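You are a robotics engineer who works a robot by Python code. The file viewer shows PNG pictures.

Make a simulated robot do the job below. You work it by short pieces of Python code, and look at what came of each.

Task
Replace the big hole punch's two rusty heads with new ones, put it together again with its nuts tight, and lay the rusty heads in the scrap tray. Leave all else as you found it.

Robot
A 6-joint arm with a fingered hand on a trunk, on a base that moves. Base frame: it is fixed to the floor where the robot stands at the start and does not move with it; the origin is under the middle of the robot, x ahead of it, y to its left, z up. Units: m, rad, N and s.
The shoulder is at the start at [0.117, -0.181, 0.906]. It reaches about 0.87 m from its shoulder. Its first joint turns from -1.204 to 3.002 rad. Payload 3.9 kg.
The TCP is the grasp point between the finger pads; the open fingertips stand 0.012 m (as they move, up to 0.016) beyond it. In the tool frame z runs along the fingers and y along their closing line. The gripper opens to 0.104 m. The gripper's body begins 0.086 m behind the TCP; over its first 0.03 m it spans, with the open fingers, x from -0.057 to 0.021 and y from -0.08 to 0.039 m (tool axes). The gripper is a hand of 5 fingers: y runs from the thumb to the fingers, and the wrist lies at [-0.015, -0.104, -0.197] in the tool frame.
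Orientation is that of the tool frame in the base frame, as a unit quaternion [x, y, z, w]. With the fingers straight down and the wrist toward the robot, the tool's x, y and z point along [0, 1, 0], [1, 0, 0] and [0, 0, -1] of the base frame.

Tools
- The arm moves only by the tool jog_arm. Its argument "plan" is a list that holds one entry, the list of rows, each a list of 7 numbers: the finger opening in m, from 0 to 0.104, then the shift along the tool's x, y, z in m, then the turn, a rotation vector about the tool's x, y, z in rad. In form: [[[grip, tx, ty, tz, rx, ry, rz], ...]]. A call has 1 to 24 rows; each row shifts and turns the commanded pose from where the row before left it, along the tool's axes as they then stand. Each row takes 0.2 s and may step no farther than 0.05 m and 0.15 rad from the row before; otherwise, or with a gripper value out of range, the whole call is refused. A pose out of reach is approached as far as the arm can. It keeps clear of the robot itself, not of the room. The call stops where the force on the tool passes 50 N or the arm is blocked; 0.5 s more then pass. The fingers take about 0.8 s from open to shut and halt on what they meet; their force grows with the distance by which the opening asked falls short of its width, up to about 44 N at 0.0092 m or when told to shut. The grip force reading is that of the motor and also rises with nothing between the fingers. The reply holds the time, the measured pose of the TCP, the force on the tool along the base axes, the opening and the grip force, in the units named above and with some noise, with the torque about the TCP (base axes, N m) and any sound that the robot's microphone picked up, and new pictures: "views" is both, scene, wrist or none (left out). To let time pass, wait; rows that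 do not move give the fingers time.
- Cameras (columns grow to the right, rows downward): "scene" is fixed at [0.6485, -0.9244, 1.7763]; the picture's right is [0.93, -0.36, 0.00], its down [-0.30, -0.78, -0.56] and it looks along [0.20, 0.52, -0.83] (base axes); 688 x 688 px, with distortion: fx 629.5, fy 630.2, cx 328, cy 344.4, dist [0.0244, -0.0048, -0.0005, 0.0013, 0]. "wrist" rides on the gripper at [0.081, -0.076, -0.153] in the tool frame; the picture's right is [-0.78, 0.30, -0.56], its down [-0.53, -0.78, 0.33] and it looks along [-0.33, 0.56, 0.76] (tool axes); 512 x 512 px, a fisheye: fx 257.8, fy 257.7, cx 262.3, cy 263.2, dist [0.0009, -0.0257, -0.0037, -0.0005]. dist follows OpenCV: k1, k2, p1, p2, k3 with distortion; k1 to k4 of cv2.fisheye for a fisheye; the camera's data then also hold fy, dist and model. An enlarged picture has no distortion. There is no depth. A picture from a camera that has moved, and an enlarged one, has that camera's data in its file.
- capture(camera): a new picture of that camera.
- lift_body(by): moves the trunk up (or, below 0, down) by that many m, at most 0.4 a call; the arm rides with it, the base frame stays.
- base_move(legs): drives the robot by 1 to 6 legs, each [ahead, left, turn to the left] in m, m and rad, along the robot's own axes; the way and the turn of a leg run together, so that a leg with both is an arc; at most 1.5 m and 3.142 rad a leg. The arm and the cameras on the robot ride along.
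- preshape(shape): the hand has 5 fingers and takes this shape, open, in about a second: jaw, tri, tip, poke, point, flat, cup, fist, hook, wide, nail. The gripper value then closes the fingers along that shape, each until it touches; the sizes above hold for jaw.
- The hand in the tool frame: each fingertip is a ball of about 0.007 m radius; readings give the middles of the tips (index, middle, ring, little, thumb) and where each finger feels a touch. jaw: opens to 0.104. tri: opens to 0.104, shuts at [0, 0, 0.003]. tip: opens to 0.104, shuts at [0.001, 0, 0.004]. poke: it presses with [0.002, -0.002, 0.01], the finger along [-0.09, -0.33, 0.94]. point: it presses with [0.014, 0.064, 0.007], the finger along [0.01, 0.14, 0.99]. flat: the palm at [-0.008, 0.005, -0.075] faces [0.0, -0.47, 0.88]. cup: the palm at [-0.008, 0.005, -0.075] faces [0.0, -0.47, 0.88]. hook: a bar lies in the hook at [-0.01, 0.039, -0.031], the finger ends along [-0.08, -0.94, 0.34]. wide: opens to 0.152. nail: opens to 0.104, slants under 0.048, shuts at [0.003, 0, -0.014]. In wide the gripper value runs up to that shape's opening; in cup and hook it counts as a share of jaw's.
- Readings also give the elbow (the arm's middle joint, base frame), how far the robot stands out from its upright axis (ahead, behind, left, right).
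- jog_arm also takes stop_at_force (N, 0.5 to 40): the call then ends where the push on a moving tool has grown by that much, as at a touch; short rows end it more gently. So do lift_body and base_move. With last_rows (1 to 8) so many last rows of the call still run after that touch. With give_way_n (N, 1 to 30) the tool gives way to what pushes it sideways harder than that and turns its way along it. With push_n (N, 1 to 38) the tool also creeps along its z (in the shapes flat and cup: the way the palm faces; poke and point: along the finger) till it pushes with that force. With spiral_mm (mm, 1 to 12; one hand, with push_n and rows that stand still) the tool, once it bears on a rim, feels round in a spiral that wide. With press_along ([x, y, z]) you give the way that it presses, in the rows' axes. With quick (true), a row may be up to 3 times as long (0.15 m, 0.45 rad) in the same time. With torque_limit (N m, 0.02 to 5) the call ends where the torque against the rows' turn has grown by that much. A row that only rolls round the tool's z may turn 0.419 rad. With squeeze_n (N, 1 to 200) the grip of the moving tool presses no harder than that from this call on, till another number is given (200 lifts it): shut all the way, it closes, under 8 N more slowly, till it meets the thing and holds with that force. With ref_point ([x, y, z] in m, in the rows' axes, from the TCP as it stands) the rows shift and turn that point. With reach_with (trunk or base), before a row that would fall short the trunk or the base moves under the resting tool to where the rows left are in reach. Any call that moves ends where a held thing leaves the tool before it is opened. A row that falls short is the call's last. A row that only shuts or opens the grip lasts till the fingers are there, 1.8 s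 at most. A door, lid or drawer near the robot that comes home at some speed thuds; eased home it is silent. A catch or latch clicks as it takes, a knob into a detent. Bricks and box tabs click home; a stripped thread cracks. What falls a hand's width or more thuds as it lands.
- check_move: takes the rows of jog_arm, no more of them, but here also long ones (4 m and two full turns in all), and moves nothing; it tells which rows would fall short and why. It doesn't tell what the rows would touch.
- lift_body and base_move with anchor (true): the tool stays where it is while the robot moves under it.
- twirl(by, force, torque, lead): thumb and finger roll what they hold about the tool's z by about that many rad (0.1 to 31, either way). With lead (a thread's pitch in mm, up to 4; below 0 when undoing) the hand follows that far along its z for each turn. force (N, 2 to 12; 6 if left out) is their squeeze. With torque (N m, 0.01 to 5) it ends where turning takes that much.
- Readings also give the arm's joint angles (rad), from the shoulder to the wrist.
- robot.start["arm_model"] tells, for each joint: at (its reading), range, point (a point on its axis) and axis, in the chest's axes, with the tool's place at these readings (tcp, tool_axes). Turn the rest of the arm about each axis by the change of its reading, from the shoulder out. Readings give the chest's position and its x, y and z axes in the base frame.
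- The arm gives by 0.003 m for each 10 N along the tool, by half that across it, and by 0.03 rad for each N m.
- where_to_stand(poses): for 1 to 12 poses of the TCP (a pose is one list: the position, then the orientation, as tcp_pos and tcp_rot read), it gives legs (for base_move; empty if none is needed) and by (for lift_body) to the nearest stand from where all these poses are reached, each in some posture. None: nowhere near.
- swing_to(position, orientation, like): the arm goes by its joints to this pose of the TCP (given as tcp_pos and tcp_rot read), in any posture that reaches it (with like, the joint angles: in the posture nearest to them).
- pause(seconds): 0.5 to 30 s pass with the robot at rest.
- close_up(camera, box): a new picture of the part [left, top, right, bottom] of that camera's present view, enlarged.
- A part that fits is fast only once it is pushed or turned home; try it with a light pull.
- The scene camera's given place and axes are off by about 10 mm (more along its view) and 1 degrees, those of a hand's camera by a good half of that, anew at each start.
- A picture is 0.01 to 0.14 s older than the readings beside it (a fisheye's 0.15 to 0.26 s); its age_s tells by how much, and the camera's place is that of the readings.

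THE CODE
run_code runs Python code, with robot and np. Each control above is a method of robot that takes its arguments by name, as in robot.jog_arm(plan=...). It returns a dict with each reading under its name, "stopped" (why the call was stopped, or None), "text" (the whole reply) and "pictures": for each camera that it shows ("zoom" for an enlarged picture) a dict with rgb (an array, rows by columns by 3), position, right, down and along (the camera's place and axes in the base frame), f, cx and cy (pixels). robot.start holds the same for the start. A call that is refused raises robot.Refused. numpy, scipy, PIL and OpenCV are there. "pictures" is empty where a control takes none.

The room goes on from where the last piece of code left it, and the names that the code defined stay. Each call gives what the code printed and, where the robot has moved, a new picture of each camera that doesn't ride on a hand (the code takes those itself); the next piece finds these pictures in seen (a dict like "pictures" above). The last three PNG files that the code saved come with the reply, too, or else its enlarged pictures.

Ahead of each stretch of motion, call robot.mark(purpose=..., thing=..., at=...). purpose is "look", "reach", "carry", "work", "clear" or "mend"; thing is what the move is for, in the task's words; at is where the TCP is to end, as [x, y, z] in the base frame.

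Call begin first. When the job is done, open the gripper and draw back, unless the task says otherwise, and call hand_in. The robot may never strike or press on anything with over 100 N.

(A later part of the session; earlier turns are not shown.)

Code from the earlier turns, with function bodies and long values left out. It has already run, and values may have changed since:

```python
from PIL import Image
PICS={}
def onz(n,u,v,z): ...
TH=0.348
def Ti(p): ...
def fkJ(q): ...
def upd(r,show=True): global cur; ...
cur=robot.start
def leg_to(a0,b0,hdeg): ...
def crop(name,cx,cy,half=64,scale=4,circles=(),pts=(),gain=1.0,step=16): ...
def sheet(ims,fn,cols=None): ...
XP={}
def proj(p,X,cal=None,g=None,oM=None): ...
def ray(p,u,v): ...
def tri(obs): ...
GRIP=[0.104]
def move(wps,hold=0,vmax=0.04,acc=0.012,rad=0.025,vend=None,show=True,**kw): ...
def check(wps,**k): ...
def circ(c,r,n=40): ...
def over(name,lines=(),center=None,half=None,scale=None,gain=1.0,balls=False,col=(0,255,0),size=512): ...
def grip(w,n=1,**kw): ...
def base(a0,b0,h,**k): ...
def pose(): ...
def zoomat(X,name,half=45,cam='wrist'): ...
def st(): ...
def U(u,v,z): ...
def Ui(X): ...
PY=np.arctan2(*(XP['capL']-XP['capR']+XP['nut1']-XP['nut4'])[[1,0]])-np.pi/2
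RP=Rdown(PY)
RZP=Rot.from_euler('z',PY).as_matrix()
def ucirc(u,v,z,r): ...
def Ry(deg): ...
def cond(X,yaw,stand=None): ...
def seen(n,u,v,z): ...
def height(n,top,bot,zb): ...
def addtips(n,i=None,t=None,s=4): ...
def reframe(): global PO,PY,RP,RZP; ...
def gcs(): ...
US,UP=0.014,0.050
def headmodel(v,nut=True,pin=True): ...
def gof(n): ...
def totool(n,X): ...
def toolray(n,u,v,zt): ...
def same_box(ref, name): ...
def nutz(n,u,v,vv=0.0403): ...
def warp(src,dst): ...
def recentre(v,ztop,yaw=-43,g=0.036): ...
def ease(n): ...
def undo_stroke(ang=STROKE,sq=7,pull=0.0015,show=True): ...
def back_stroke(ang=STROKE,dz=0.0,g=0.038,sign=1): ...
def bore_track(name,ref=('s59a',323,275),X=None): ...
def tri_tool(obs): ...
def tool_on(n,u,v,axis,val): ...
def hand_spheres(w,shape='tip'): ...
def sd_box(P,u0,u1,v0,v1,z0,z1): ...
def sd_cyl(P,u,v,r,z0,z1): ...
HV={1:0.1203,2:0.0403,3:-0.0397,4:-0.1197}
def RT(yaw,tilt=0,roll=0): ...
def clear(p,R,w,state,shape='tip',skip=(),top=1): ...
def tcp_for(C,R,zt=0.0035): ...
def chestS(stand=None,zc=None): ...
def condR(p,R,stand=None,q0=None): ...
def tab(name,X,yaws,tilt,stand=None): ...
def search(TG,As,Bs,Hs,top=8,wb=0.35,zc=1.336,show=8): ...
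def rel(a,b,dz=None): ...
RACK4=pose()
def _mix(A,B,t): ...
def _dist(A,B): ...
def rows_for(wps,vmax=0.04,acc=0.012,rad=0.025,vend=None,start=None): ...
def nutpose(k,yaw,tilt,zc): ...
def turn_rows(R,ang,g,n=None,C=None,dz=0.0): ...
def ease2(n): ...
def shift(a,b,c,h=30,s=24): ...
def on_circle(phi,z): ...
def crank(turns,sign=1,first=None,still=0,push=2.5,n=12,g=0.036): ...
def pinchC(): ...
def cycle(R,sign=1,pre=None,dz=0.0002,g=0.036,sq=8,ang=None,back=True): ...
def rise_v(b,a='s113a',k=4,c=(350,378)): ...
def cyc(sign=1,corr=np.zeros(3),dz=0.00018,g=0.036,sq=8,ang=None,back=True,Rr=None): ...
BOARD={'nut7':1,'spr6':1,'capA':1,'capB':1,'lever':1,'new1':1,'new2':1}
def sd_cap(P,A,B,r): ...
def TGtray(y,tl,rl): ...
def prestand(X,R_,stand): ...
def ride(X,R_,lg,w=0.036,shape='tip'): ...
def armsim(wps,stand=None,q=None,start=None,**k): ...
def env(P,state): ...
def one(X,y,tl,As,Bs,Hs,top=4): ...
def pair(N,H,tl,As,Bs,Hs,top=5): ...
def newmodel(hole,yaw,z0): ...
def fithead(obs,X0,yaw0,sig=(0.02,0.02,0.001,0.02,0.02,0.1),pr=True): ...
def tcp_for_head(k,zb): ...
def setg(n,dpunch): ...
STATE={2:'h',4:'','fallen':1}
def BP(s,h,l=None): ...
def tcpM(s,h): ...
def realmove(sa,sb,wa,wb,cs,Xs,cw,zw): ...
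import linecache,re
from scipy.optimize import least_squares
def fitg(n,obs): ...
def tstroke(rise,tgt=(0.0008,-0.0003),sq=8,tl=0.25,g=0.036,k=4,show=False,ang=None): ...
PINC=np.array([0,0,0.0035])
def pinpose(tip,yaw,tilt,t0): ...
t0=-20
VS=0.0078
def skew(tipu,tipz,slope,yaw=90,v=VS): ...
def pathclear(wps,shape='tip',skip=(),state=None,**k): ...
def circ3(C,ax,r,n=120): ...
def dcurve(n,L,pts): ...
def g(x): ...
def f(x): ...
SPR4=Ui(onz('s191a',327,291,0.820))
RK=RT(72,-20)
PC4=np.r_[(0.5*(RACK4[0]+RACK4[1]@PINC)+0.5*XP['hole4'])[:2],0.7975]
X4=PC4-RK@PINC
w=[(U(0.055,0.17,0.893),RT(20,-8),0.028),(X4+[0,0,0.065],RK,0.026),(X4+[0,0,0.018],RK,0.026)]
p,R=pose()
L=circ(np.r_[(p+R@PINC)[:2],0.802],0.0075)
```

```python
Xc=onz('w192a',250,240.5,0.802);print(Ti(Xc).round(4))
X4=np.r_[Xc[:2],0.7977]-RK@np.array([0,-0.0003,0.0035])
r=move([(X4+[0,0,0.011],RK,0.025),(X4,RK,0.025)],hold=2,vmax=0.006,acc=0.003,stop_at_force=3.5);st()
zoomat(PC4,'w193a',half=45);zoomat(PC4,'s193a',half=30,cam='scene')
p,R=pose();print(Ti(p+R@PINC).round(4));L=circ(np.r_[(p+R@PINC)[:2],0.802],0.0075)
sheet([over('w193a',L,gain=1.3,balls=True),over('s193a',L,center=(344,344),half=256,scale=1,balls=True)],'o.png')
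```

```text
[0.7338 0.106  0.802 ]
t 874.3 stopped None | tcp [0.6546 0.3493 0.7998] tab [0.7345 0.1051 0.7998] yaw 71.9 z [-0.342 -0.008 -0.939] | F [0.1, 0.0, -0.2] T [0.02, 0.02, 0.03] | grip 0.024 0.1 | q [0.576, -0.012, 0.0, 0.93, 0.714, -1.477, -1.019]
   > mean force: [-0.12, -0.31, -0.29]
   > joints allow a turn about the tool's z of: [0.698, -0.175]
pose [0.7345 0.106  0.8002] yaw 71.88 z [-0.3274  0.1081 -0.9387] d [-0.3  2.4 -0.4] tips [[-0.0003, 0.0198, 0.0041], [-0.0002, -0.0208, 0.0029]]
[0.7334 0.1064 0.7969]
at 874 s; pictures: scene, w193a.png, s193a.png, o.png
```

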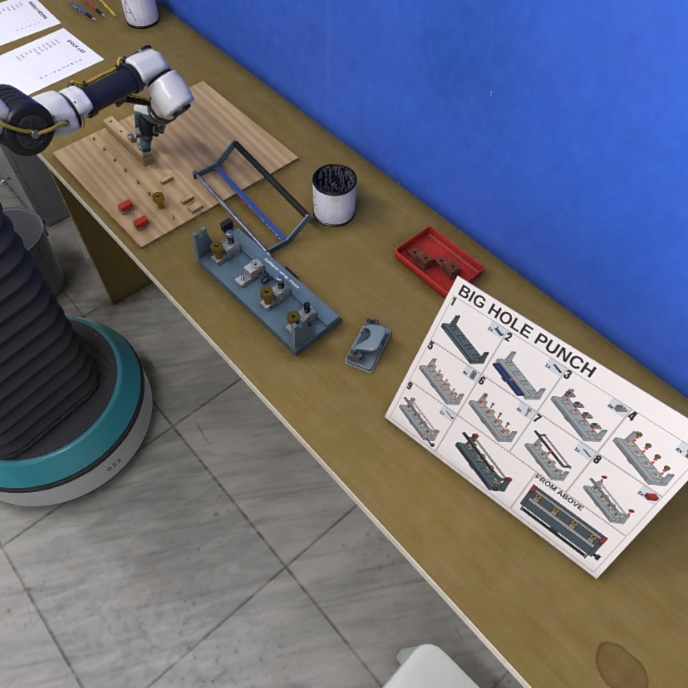

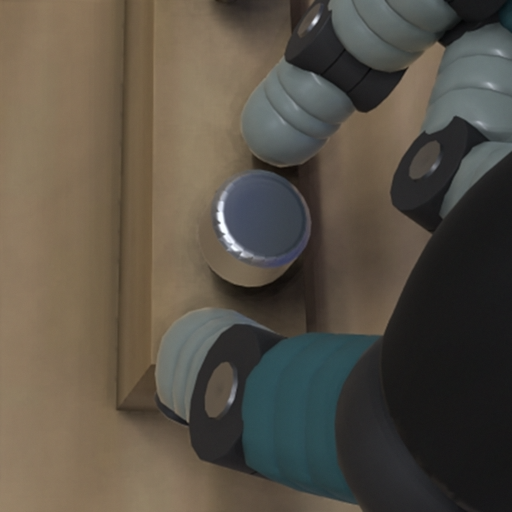

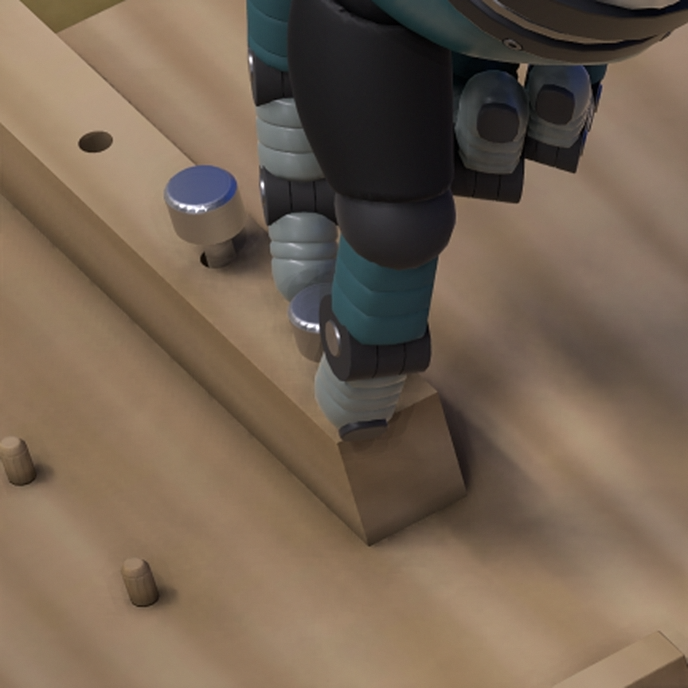

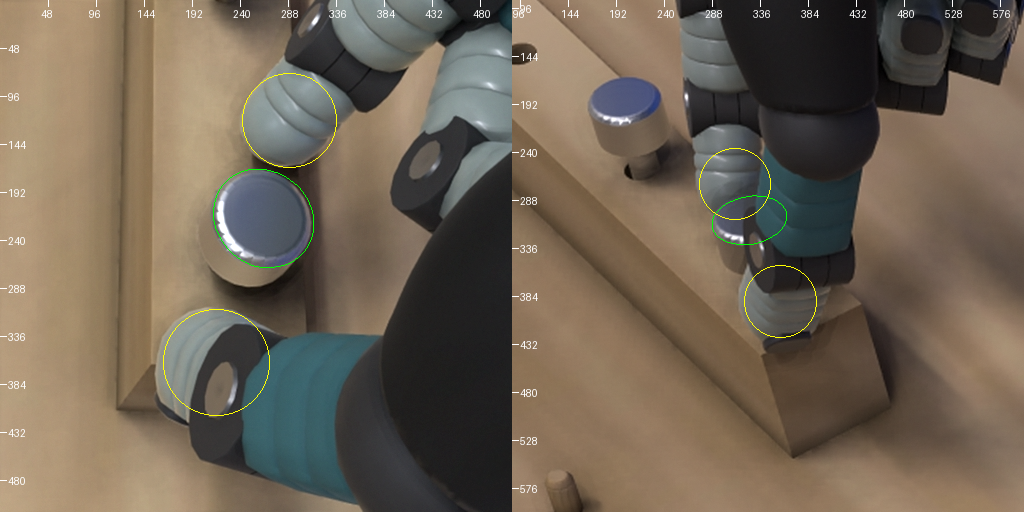

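```python
r=grip(0.0,squeeze_n=8);print(cur['fingertips'])
zoomat(PC4,'w194a',half=45)
SK=(0.25,-0.26,15)
ph,Rh=prestand(U(0.02,0.008,0.90),RT(90,5),SK);p,R=pose()
robot.mark(purpose='mend',thing='fallen spring',at=[float(x) for x in skew(0.036,0.78,25)[0]])
w=[(p+[0,0,0.07],R),(ph,Rh)]
print(Ti(ph));armsim(w);lg=leg_to(*SK);print(lg,ride(ph,Rh,lg,0.015,'tip'))
if 0.006<r['grip_width']<0.016:
    r=move(w,hold=1,vmax=0.03,acc=0.006);BOARD['pin4']=0;st()
    zoomat(pose()[0]+[0,0,-0.02],'w195a',half=55);zoomat(pose()[0]+[0,0,-0.025],'s195a',half=30,cam='scene')
```

```text
t 875.7 stopped None | tcp [0.6545 0.3493 0.7997] tab [0.7344 0.1052 0.7997] yaw 71.9 z [-0.342 -0.008 -0.939] | F [0.2, -0.1, 0.4] T [0.03, 0.05, -0.04] | grip 0.0102 3.1 | q [0.576, -0.012, 0.0, 0.932, 0.714, -1.477, -1.019]
   > mean force: [0.0, -0.04, 0.39]
   > touch: [[-0.0005, 0.0065, 0.0048], -, -, -, [-0.0013, -0.0081, 0.0028]]
   > joints allow a turn about the tool's z of: [0.698, -0.175]
[[0.0008, 0.0111, 0.0044], [-0.0083, -0.0039, -0.0514], [-0.0251, -0.0074, -0.0604], [-0.0357, -0.0078, -0.0663], [-0.0003, -0.0141, 0.0033]]
[ 0.6646 -0.0471  0.9   ]
rows 9 sheet 0.621 sv 0.060 body 0.21 dq 0.20 lowest joint 0.949 [ 0.07  0.41  0.    1.94  1.   -1.6  -1.06]
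[-0.06654510190215934, -0.3704860973193187, 0.08579938779914942] (((43.2, 'upL', 'index'), np.float64(0.24)), np.float64(0.25))
t 879.2 stopped None | tcp [0.6442 0.1811 0.9014] tab [ 0.6673 -0.0494  0.9014] yaw 85.0 z [ 0.086  0.021 -0.996] | F [0.1, -0.4, -1.1] T [0.01, -0.01, -0.01] | grip 0.0085 3.5 | q [0.065, 0.414, 0.0, 1.951, 0.997, -1.602, -1.058]
   > touch: [[-0.0015, 0.005, 0.0043], -, -, -, [-0.001, -0.0084, 0.003]]
   > joints allow a turn about the tool's z of: [1.222, -0.524]
pose [ 0.6663 -0.0486  0.901 ] yaw 85.01 z [ 0.0886 -0.0064 -0.996 ] d [ 2.   2.8 -0.6] tips [[0.0008, 0.0111, 0.0044], [-0.0003, -0.0141, 0.0033]]
at 879 s; pictures: scene, w194a.png, w195a.png, s195a.png
```

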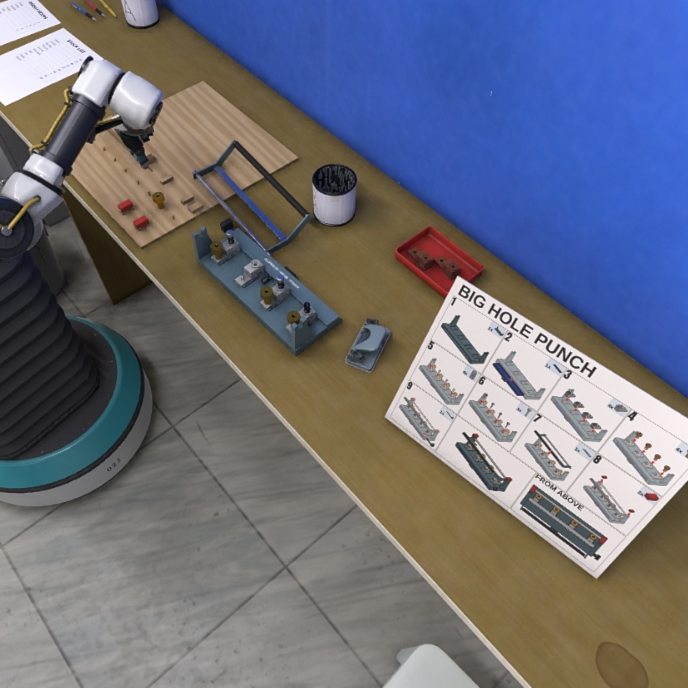

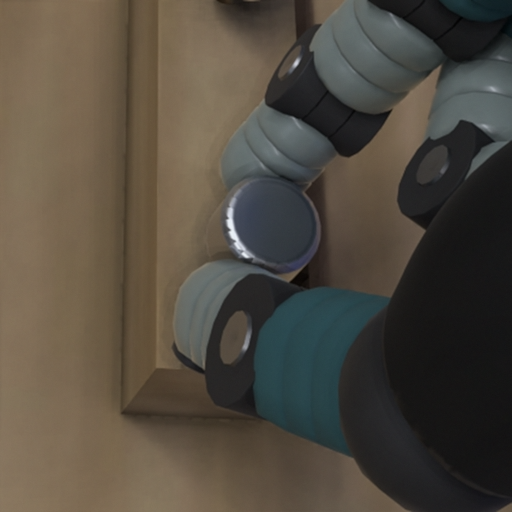

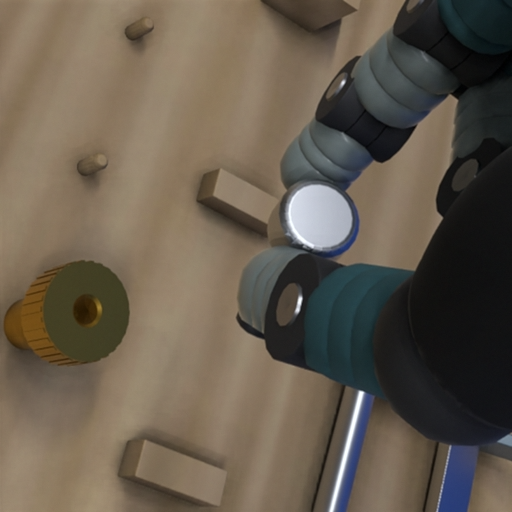

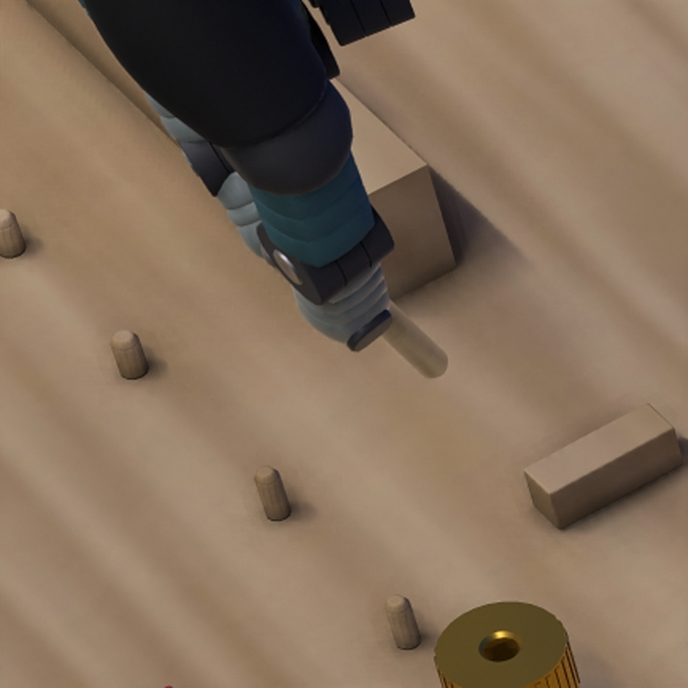

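```python
print(toolray('w193a',263,218,-0.001).round(4),toolray('w194a',272,224,-0.001).round(4),toolray('w195a',319,217,-0.001).round(4))
print('tip by scene',tool_on('s195a',433,363,1,-0.001))
print(cur['text'])
sheet([over('w194a',[],gain=1.5,center=(270,230),half=100,scale=3),over('w195a',[],gain=1.5,center=(317,222),half=82,scale=4),crop('s195a',380,320,100,3,gain=1.5)],'o.png')
```

```text
[ 0.0016 -0.     -0.001 ] [-0.0001 -0.0001 -0.001 ] [ 0.0002 -0.0006 -0.001 ]
tip by scene [-0.0113 -0.001   0.0395]
clock: 879.2
tcp_pos: [0.6442, 0.1811, 0.9014]
tcp_rot: [-0.13, 0.99, 0.005, 0.044]
force: [0.1, -0.4, -1.1]
ft_torque: [0.01, -0.01, -0.01]
grip_width: 0.0085
grip_force: 3.5
shape: tip
fingertips: [[0.0008, 0.0111, 0.0044], [-0.008, -0.0028, -0.0565], [-0.0256, -0.0059, -0.0626], [-0.0368, -0.0067, -0.068], [-0.0003, -0.0141, 0.0033]]
touch: [[-0.0015, 0.005, 0.0043], -, -, -, [-0.001, -0.0084, 0.003]]
joint angles: [0.065, 0.414, 0.0, 1.951, 0.997, -1.602, -1.058]
elbow: [0.3888, -0.0567, 1.0334]
joints allow a turn about the tool's z of: [1.222, -0.524]
trunk travel left (down, up): [-0.437, 0.021]
robot x, y, heading: [0.1809, 0.1889, 0.524]
stands out: [0.455, 0.323, 0.284, 0.386]
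chest position: [0.1592, 0.1671, 1.3327]
chest axes: [[0.8682, 0.4962, -0.0019], [-0.4962, 0.8682, 0.0029], [0.0031, -0.0015, 1.0]]
at 879 s; pictures: o.png
```

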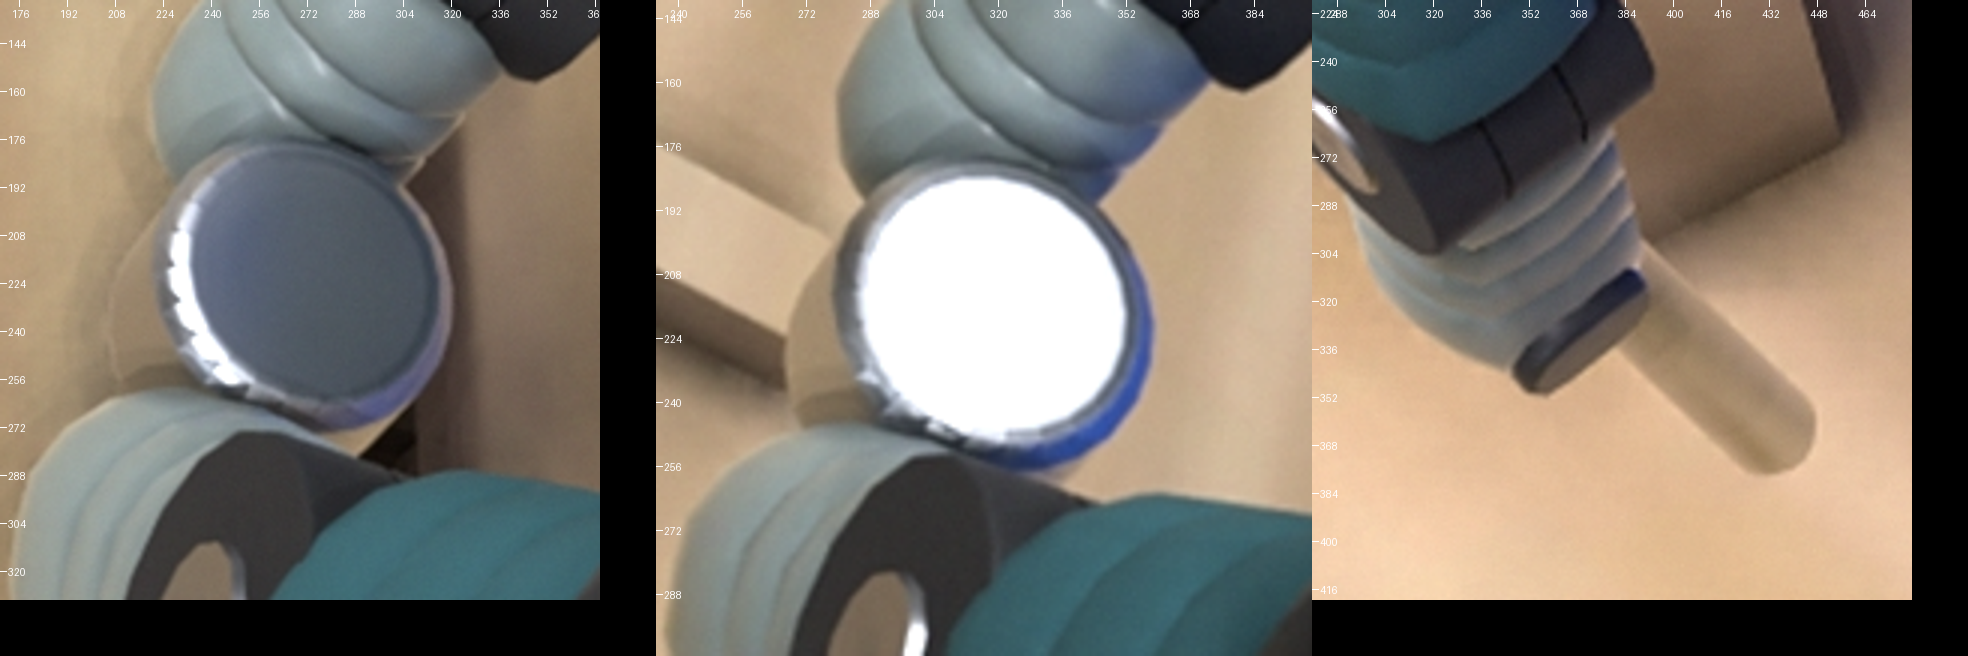

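```python
r=base(*SK);st()
TIP=np.array([-0.012,-0.001,0.0385])
def skw(tipu,tipz,slope,yaw=92,v=VS):
    R_=RT(yaw,90-slope+t0);return U(tipu,v,tipz)-R_@TIP,R_
STATE={2:'h',4:'hns','fallen':1}
w=[skw(0.018,0.825,38),skw(0.028,0.787,25)]
print(pathclear([(a,b,0.013) for a,b in w],'tip'));armsim(w);check(w+[skw(0.036,0.78,25)])
zoomat(U(0.05,0.008,0.78),'w196a',half=45);zoomat(U(0.045,0.008,0.785),'s196a',half=26,cam='scene')
```

```text
t 882.5 stopped None | tcp [ 0.7832 -0.1305  0.9007] tab [ 0.6917 -0.3898  0.9007] yaw 89.9 z [ 0.086  0.031 -0.996] | F [0.5, 0.3, 0.5] T [-0.03, -0.01, -0.03] | grip 0.0085 4.2 | q [0.063, 0.408, 0.0, 1.955, 0.991, -1.604, -1.056]
   > touch: [[-0.0014, 0.0064, 0.0044], -, -, -, [-0.0014, -0.0084, 0.0033]]
stand [ 0.2475 -0.266 ] 14.6
pose [ 0.6922 -0.3888  0.9004] yaw 89.83 z [ 0.0927 -0.004  -0.9957] d [-1.1  1.2 -2.3] tips [[0.0008, 0.0111, 0.0044], [-0.0003, -0.0141, 0.0033]]
(8, (16.3, 'stud2', 'index'))
rows 8 sheet 0.310 sv 0.065 body 0.10 dq 0.16 lowest joint 0.925 [-0.38  0.26  0.    1.95  0.86 -0.75 -1.81]
8 every row is in reach
fingertips at the last pose, as now bent (base frame): [[0.761, -0.124, 0.796], [0.733, -0.15, 0.844], [0.741, -0.151, 0.861], [0.745, -0.15, 0.873], [0.771, -0.147, 0.797]]
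at 883 s; pictures: scene, w196a.png, s196a.png
```

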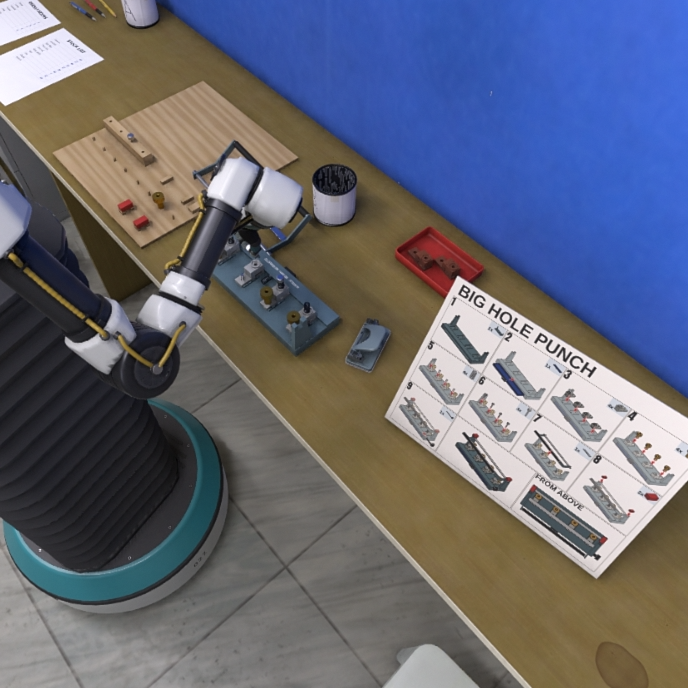

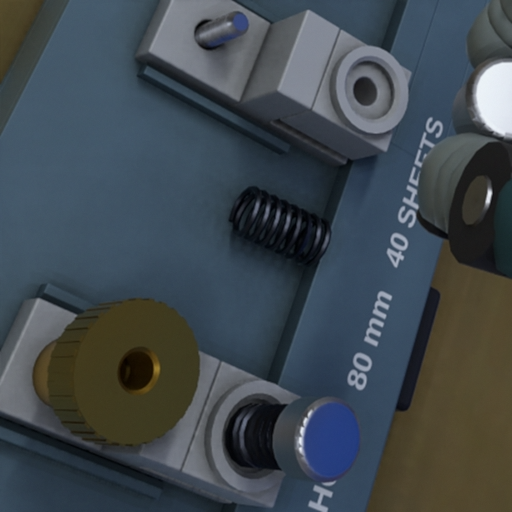

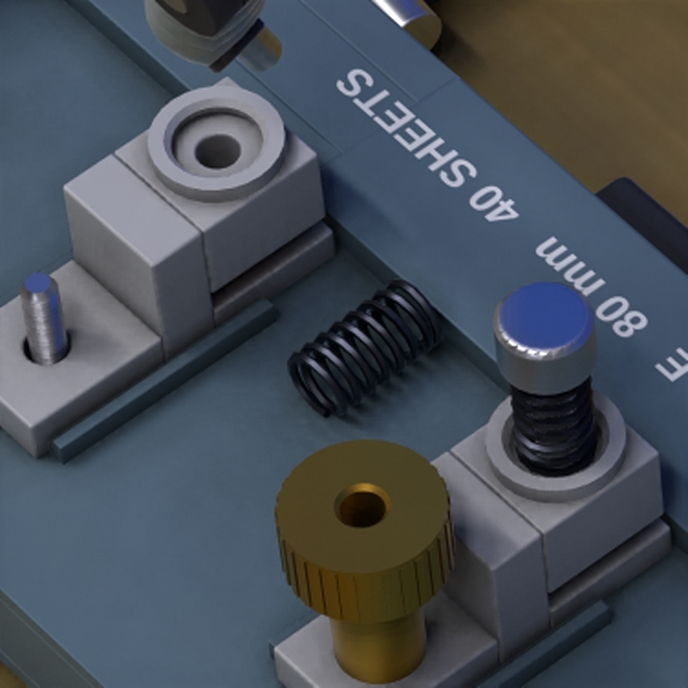

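```python
Am=Ui(onz('s196a',312,385,0.780));Bm=Ui(onz('s196a',415,312,0.780));print(Am.round(4),Bm.round(4),np.degrees(np.arctan2(*(Bm-Am)[[1,0]])),np.linalg.norm(Bm-Am))
print(Ui(onz('w196a',243,211,0.780)).round(4),Ui(onz('w196a',318,242,0.780)).round(4),'ring2',Ui(onz('w196a',371,89,0.8014)).round(4),Ui(onz('s196a',216,135,0.8014)).round(4),'stud2',Ui(onz('w196a',238,23,0.796)).round(4),Ui(onz('s196a',37,281,0.796)).round(4))
cam=np.array(PICS['s0']['position'])
for a_ in ((0.028,0.787,25),(0.046,0.78,25),(0.051,0.786,45),(0.051,0.786,70),(0.04,0.78,90)):
    p_,R_=skw(*a_);sv,b,q=condR(p_,R_,None,np.array(cur['joint angles']));C,CR=chestS(None);Pj=np.array([C+CR@x for x in fkJ(q)[3]])
    ln=np.array([U(*Am)+(cam-U(*Am))*t for t in np.linspace(0.01,0.6,200)])
    S,lab=hand_spheres(0.013);Hs=p_+S[:,:3]@R_.T;dh=min((np.linalg.norm(ln-h,axis=1).min()-r_,l) for h,r_,l in zip(Hs,S[:,3],lab))
    print(a_,round(sv,3),round(b,2),q.round(2),[round(sd_cap(ln,Pj[i],Pj[i+1]+1e-6,0).min(),3) for i in range(len(Pj)-1)],dh)
```

```text
[0.039  0.0078 0.78  ] [0.0598 0.0083 0.78  ] 1.1748680247125711 0.020760750435303375
[0.0403 0.0078 0.78  ] [0.0619 0.0095 0.78  ] ring2 [0.0501 0.041  0.8014] [0.0496 0.041  0.8014] stud2 [0.0144 0.0406 0.796 ] [0.014  0.0408 0.796 ]
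(0.028, 0.787, 25) 0.065 0.1 [-0.38  0.26  0.    1.95  0.86 -0.75 -1.81] [np.float64(0.358), np.float64(0.326), np.float64(0.281), np.float64(0.097), np.float64(0.085)] (np.float64(0.02496782047948829), 'thumb')
(0.046, 0.78, 25) 0.065 0.13 [-0.32  0.26  0.    1.89  0.88 -0.76 -1.84] [np.float64(0.358), np.float64(0.319), np.float64(0.266), np.float64(0.081), np.float64(0.07)] (np.float64(0.010001352437956254), 'thumb')
(0.051, 0.786, 45) 0.083 0.25 [-0.13  0.3   0.    1.86  0.84 -1.17 -1.49] [np.float64(0.358), np.float64(0.279), np.float64(0.199), np.float64(0.04), np.float64(0.041)] (np.float64(-0.008946792814302697), 'wrist')
(0.051, 0.786, 70) 0.102 0.37 [ 0.19  0.29  0.    1.57  0.92 -1.59 -1.28] [np.float64(0.358), np.float64(0.196), np.float64(0.115), np.float64(0.053), np.float64(0.1)] (np.float64(0.01129161692048984), 'thumb')
(0.04, 0.78, 90) 0.066 0.44 [ 0.47  0.25  0.    1.12  0.93 -1.8  -1.25] [np.float64(0.358), np.float64(0.147), np.float64(0.085), np.float64(0.071), np.float64(0.137)] (np.float64(0.010347462049134058), 'thumb')
at 883 s; pictures: none, as the robot has not moved
```

```python
print(np.degrees(PY-TH) if abs(PY)<3 else PY,RP)
w=[skw(0.018,0.825,38,v=0.0076),skw(0.029,0.786,25,v=0.0076)]
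r=move(w,hold=2,vmax=0.03,acc=0.006,vend=0.004);st()
zoomat(U(0.035,0.008,0.78),'w197a',half=45);zoomat(U(0.04,0.008,0.785),'s197a',half=26,cam='scene')
p,R=pose();tipW=p+R@TIP;axW=R@np.array([-0.342,0,0.94]);print(Ui(tipW).round(4))
L=[circ3(tipW,axW,0.003),circ3(U(*Am),RZP@[1,0,0],0.0047),circ3(U(*Bm),RZP@[1,0,0],0.006),np.array([tipW,tipW-axW*0.04])]
sheet([over('w197a',L,gain=1.6),over('s197a',L,gain=1.5,center=(300,360),half=170,scale=2)],'o.png')
```

```text
2.0363441469403827 [[-0.3742  0.9273  0.    ]
 [ 0.9273  0.3742  0.    ]
 [ 0.      0.     -1.    ]]
t 885.6 stopped None | tcp [ 0.7566 -0.1371  0.8056] tab [ 0.6645 -0.3869  0.8056] yaw 92.1 z [ 0.655  0.268 -0.706] | F [-0.1, 0.2, -0.2] T [0.02, -0.01, -0.02] | grip 0.0084 3.1 | q [-0.386, 0.262, 0.0, 1.953, 0.867, -0.745, -1.817]
   > mean force: [0.2, 0.13, 0.0]
   > touch: [[-0.0015, 0.007, 0.0033], -, -, -, [-0.0008, -0.008, 0.0028]]
   > joints allow a turn about the tool's z of: [1.047, -1.047]
pose [ 0.6644 -0.3868  0.806 ] yaw 92.00 z [ 0.7083  0.0263 -0.7055] d [-0.9  0.3  0.3] tips [[0.0009, 0.0119, 0.0047], [-0.0003, -0.0141, 0.0033]]
[0.0277 0.0069 0.7873]
at 886 s; pictures: scene, w197a.png, s197a.png, o.png
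```

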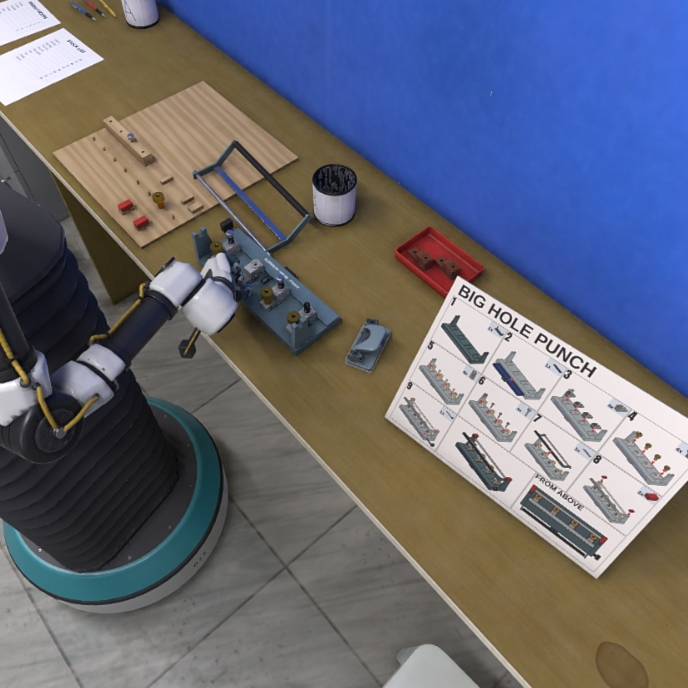

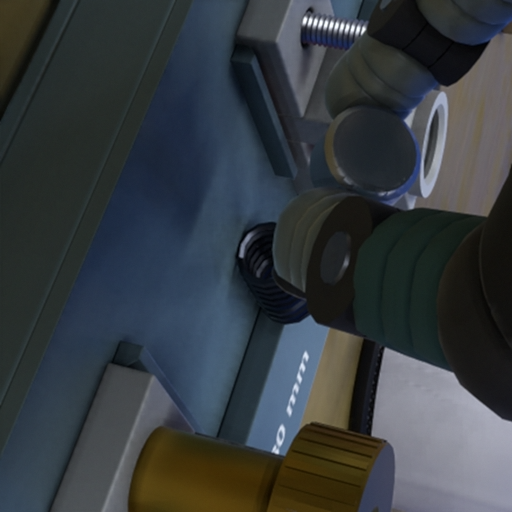

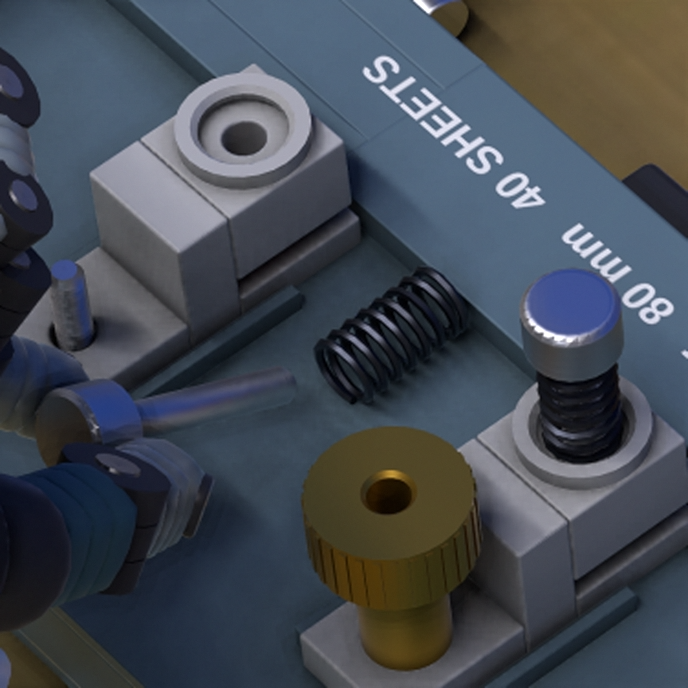

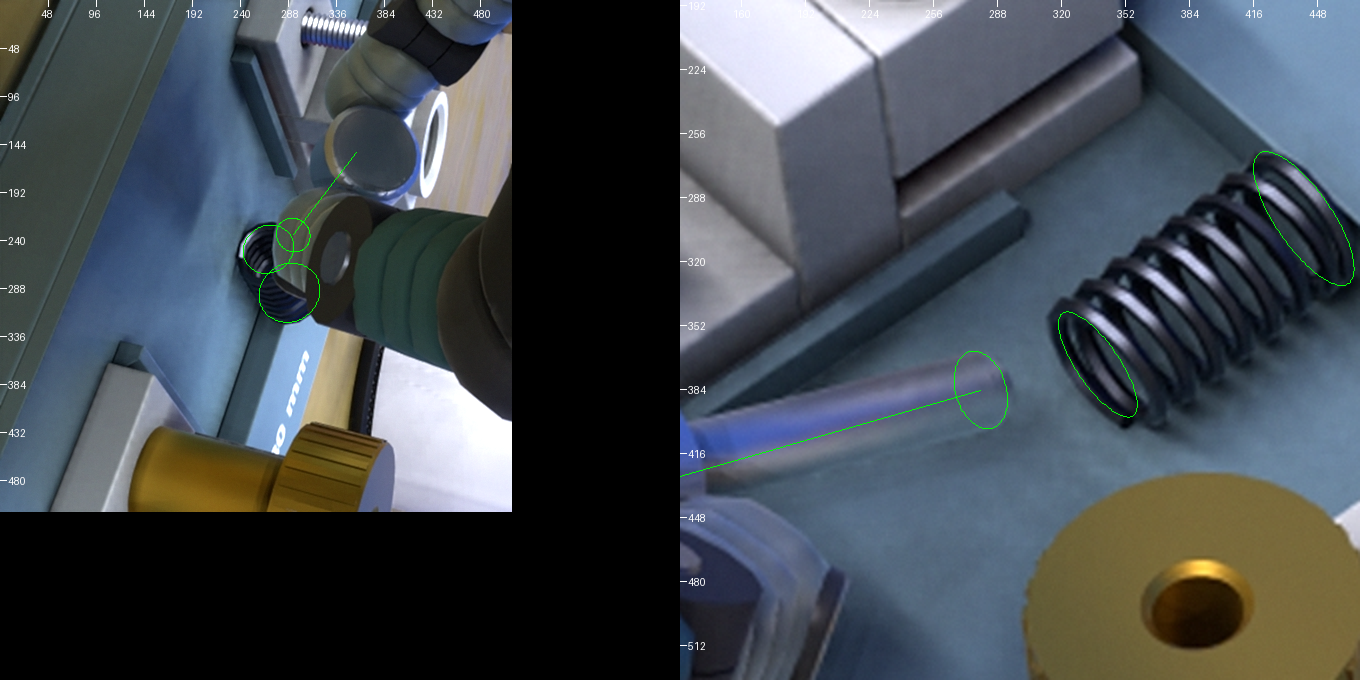

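```python
fitg('w197a',[(U(0.014,0.0408,0.781),307,27),(U(*Am),265,251),(U(0.0435,0.0272,0.777),293,173)])
sheet([crop('w197a',330,200,128,3,gain=2.2),crop('s197a',170,410,128,3,gain=2.0)],'o.png')
```

```text
cam shift mm [ 1.2  1.5 -1. ] res [-1.8  1.4  4.1  3.1 -2.5 -4.8]
at 886 s; pictures: o.png
```

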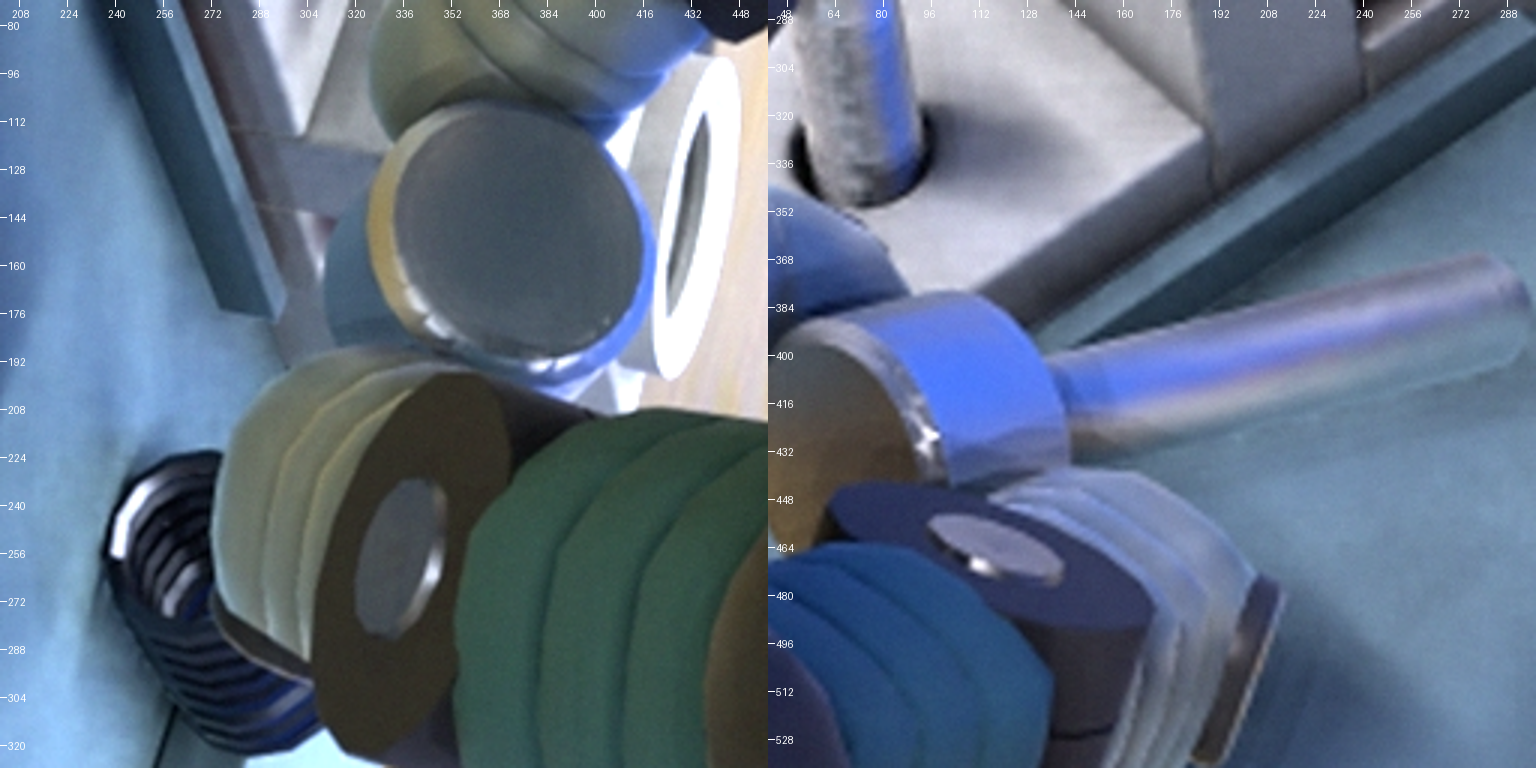

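```python
fitg('w197a',[(U(0.014,0.0408,0.781),307,27),(U(*Am),266,250.5),(U(0.0496,0.041,0.8014),433,144)])
Cc,rs=tri([('w197a',373.5,148.5),('s197a',64,437)]);print('cap',Ui(Cc).round(4),rs,'tool',totool('w197a',Cc).round(4))
print('thumb pin',tri([('w197a',335,257),('s197a',117,464)])[1])
o,d=ray('s197a',286,384)
for z in np.arange(0.781,0.792,0.002):
    X=o+d*(z-o[2])/d[2];v=Ui(X)-Ui(Cc);print(Ui(X).round(4),'len %.4f slope %.1f yaw %.1f'%(np.linalg.norm(v),np.degrees(np.arcsin(-v[2]/np.linalg.norm(v))),np.degrees(np.arctan2(v[1],v[0]))),totool('w197a',X).round(4))
# cap axis from the wrist picture: top face edge and the lower rim's silhouette
pt=np.array([(333,145),(338,125),(352,110),(370,105.5),(392,111),(408,128),(415,152),(410,175),(396,188),(380,190),(355,181),(340,165)]);pb=np.array([(310,168),(312,183),(314,151)])
def f(x):
    ax=RZP@np.array([np.cos(x[3])*np.cos(x[4]),np.cos(x[3])*np.sin(x[4]),-np.sin(x[3])]);C=U(*x[:3])
    return np.r_[dcurve('w197a',circ3(C,ax,x[5]),pt),dcurve('w197a',circ3(C+ax*0.0095,ax,0.0075),pb),(proj('s197a',C)[0]-[64,437])*0.5,(proj('s197a',C+ax*x[6])[0]-[286,384]),(x[6]-0.041)/0.001]
s=least_squares(f,np.r_[Ui(Cc),0.45,0,0.0063,0.041],x_scale=[1e-3]*3+[.02,.02,1e-3,1e-3]);x=s.x;print(x[:3].round(4),np.degrees(x[3:5]).round(1),x[5:].round(4),s.fun.round(1))
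ax=RZP@np.array([np.cos(x[3])*np.cos(x[4]),np.cos(x[3])*np.sin(x[4]),-np.sin(x[3])]);tipW=U(*x[:3])+ax*x[6];print('tip',Ui(tipW).round(4),totool('w197a',tipW).round(4))
```

```text
cam shift mm [ 0.3  0.7 -0.4] res [-2.5  0.1  2.7  1.1 -0.2 -1.3]
cap [-0.0106  0.0074  0.8067] [0.0001, 0.0001] tool [ 0.0012 -0.0011 -0.0029]
thumb pin [0.0033, 0.0033]
[0.0312 0.0107 0.781 ] len 0.0492 slope 31.5 yaw 4.5 [-0.0101  0.0021  0.0449]
[0.0303 0.0093 0.783 ] len 0.0473 slope 30.1 yaw 2.7 [-0.0109  0.0008  0.0428]
[0.0294 0.0079 0.785 ] len 0.0456 slope 28.5 yaw 0.7 [-0.0117 -0.0006  0.0408]
[0.0285 0.0065 0.787 ] len 0.0439 slope 26.7 yaw -1.3 [-0.0125 -0.002   0.0388]
[0.0277 0.0051 0.789 ] len 0.0422 slope 24.8 yaw -3.4 [-0.0133 -0.0034  0.0367]
[0.0268 0.0038 0.791 ] len 0.0407 slope 22.7 yaw -5.6 [-0.0141 -0.0048  0.0347]
[-0.0107  0.0077  0.807 ] [24.8 -4.1] [0.0065 0.0422] [ 0.2  1.   0.6  1.4  1.9  0.6  2.5  0.9  1.3  0.7  0.   0.5  0.8  0.3  1.1 -1.2 -1.3 -0.3 -0.2  1.2]
tip [0.0275 0.005  0.7893] [-0.0134 -0.0035  0.0364]
at 886 s; pictures: none, as the robot has not moved
```

```python
tip0=U(0.028,0.0056,0.7884);p,R=pose();TIP=totool('w197a',tip0);print(TIP.round(4))
r=move([(p+RZP@np.array([0.008,0.0022,-0.0069]),R)],hold=2,vmax=0.004,acc=0.003,stop_at_force=3);st()
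zoomat(U(0.035,0.008,0.78),'w198a',half=45);zoomat(U(0.04,0.008,0.785),'s198a',half=26,cam='scene')
sheet([crop('w198a',300,220,128,3,gain=2.2),crop('s198a',290,370,96,4,gain=2.0)],'o.png')
print(shift('s197a','s198a',(110,415),h=24,s=50))
```

```text
[-0.0131 -0.0029  0.0374]
t 887.1 stopped None | tcp [ 0.7643 -0.1336  0.7981] tab [ 0.6729 -0.3862  0.7981] yaw 92.2 z [ 0.655  0.267 -0.707] | F [-0.6, 0.2, 0.6] T [0.0, 0.01, 0.01] | grip 0.008 3.6 | q [-0.354, 0.25, 0.0, 1.909, 0.878, -0.747, -1.843]
   > mean force: [-0.06, 0.18, -0.2]
   > touch: [[-0.0009, 0.0064, 0.0039], -, -, -, [-0.0011, -0.0079, 0.0031]]
   > joints allow a turn about the tool's z of: [0.873, -0.873]
pose [ 0.673  -0.3851  0.7982] yaw 92.01 z [ 0.7084  0.027  -0.7053] d [-1.1  1.9 -1.7] tips [[0.0009, 0.0119, 0.0047], [0.0014, -0.0138, 0.0033]]
(array([32.9875, -8.1568]), 0.7630848288536072)
at 887 s; pictures: scene, w198a.png, s198a.png, o.png
```

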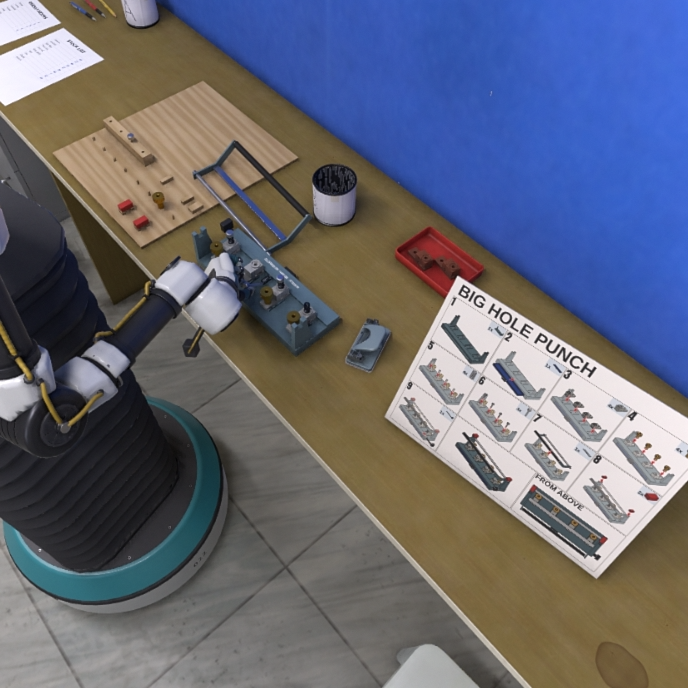

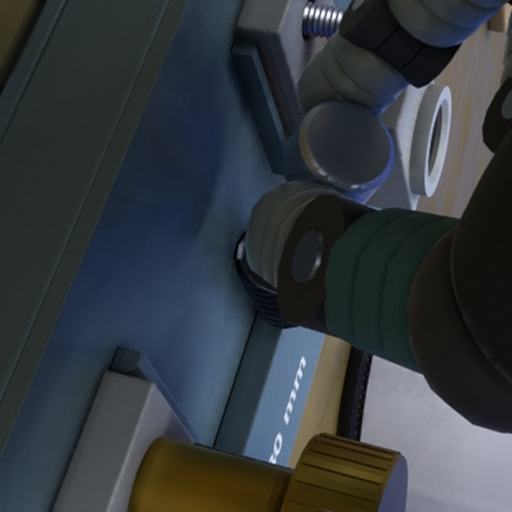

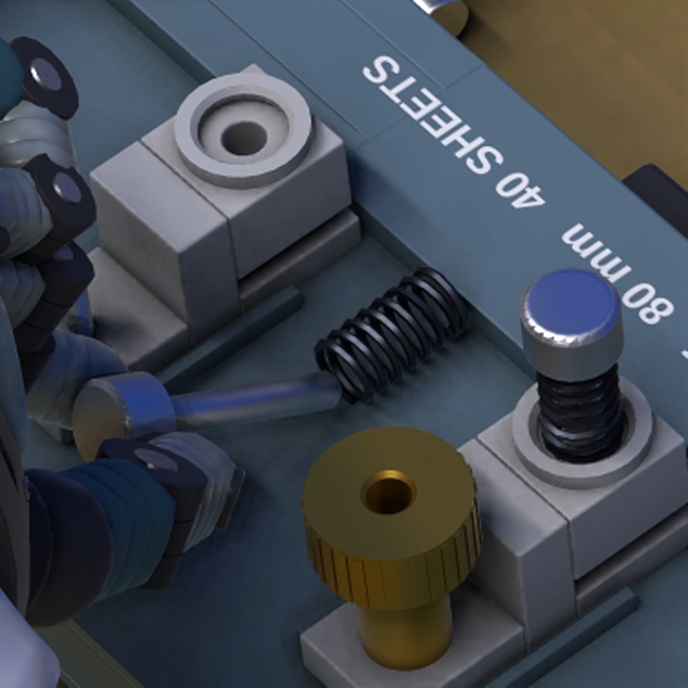

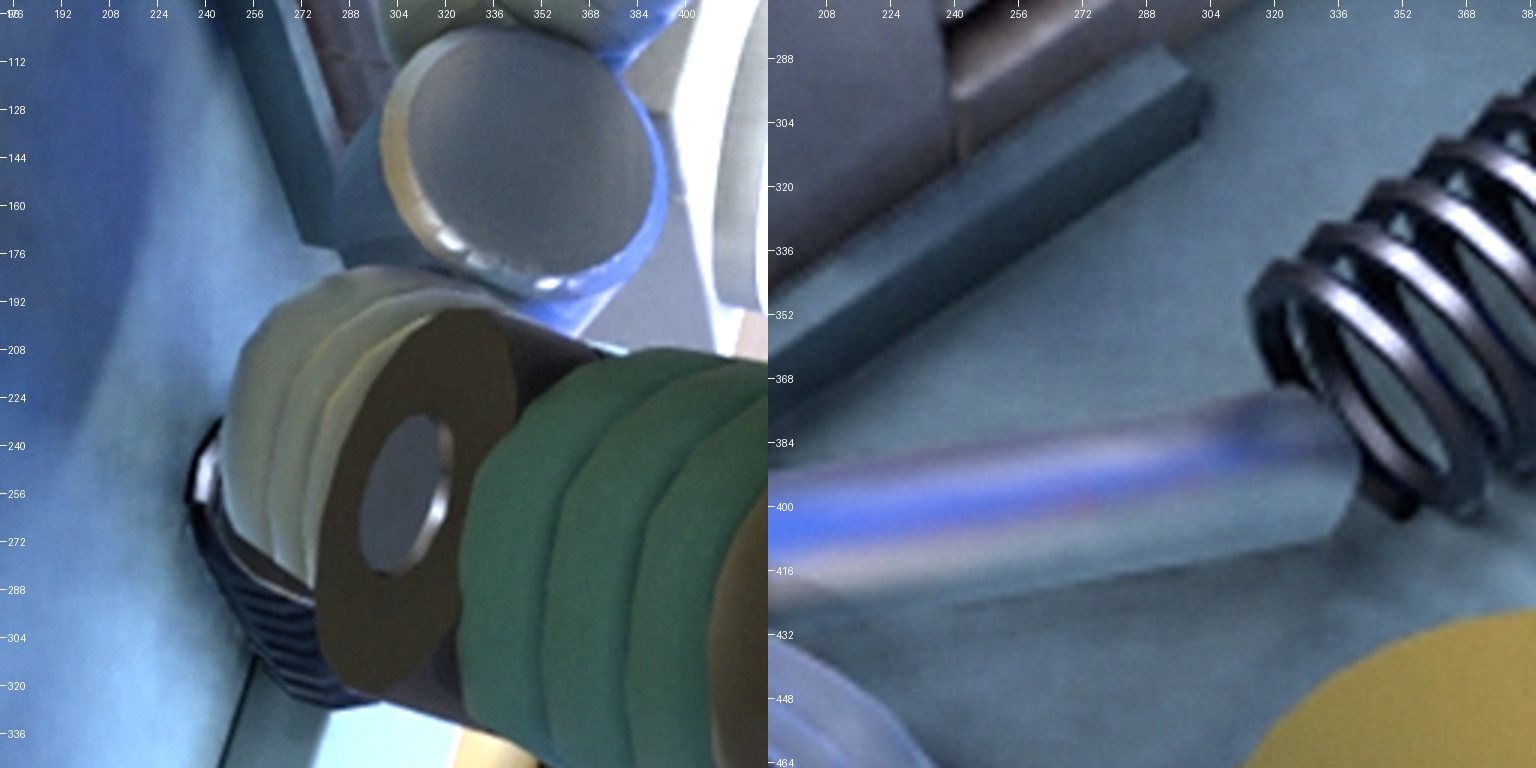

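```python
fitg('w198a',[(U(0.014,0.0408,0.781),307.5,19),(U(*Am),263.5,253),(U(0.0496,0.041,0.8014),437,140)])
Cc2,rs=tri([('w198a',348,141),('s198a',101,430)]);print('cap',Ui(Cc2).round(4),rs,'tool',totool('w198a',Cc2).round(4),'moved',(Ui(Cc2)-Ui(Cc)).round(4))
print('thumb pin tool',toolray('w197a',335,257,-0.017).round(4),toolray('w198a',307,257,-0.017).round(4),'cap',toolray('w197a',373.5,148.5,-0.0029).round(4),toolray('w198a',348,141,-0.0029).round(4),toolray('w195a',320,215.5,-0.0029).round(4))
o,d=ray('s198a',327,389.5)
for z in np.arange(0.777,0.786,0.001):
    X=o+d*(z-o[2])/d[2];v=Ui(X)-Ui(Cc2);print(Ui(X).round(4),'len %.4f slope %.1f yaw %.1f'%(np.linalg.norm(v),np.degrees(np.arcsin(-v[2]/np.linalg.norm(v))),np.degrees(np.arctan2(v[1],v[0]))),totool('w198a',X).round(4))
A=Image.fromarray(np.clip(PICS['w197a']['rgb']*2.2,0,255).astype(np.uint8));Bw=warp('w198a','w197a');B=Image.fromarray(np.clip(Bw*2.2,0,255).astype(np.uint8))
sheet([crop('s197a',140,420,100,3,gain=2),crop('s198a',177,413,100,3,gain=2),crop('w197a',373,168,100,3,gain=2.2),crop('w198a',348,161,100,3,gain=2.2)],'o.png',cols=2)
```

```text
cam shift mm [ 0.4  1.9 -0.4] res [-2.8 -0.7  3.5  0.9 -0.7 -0.2]
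cap [-0.0027  0.0105  0.7992] [0.0005, 0.0005] tool [ 0.0017 -0.0005 -0.0036] moved [ 0.0079  0.0031 -0.0075]
thumb pin tool [ 0.0097 -0.0249 -0.017 ] [ 0.0097 -0.0247 -0.017 ] cap [ 0.0011 -0.001  -0.0029] [ 0.0011  0.0004 -0.0029] [ 0.0012 -0.0013 -0.0029]
[0.0369 0.0084 0.777 ] len 0.0454 slope 29.2 yaw -3.1 [-0.0105 -0.0027  0.0401]
[0.0364 0.0077 0.778 ] len 0.0446 slope 28.4 yaw -4.1 [-0.0109 -0.0034  0.0391]
[0.036 0.007 0.779] len 0.0438 slope 27.5 yaw -5.2 [-0.0113 -0.0041  0.0381]
[0.0355 0.0063 0.78  ] len 0.0430 slope 26.5 yaw -6.2 [-0.0117 -0.0048  0.0371]
[0.0351 0.0056 0.781 ] len 0.0422 slope 25.5 yaw -7.4 [-0.0121 -0.0055  0.036 ]
[0.0346 0.0049 0.782 ] len 0.0415 slope 24.5 yaw -8.5 [-0.0125 -0.0061  0.035 ]
[0.0342 0.0042 0.783 ] len 0.0408 slope 23.4 yaw -9.6 [-0.0129 -0.0068  0.034 ]
[0.0338 0.0036 0.784 ] len 0.0401 slope 22.2 yaw -10.8 [-0.0133 -0.0075  0.033 ]
[0.0333 0.0029 0.785 ] len 0.0395 slope 21.1 yaw -12.0 [-0.0137 -0.0082  0.032 ]
[0.0329 0.0022 0.786 ] len 0.0388 slope 19.8 yaw -13.2 [-0.0141 -0.0089  0.0309]
at 887 s; pictures: o.png
```

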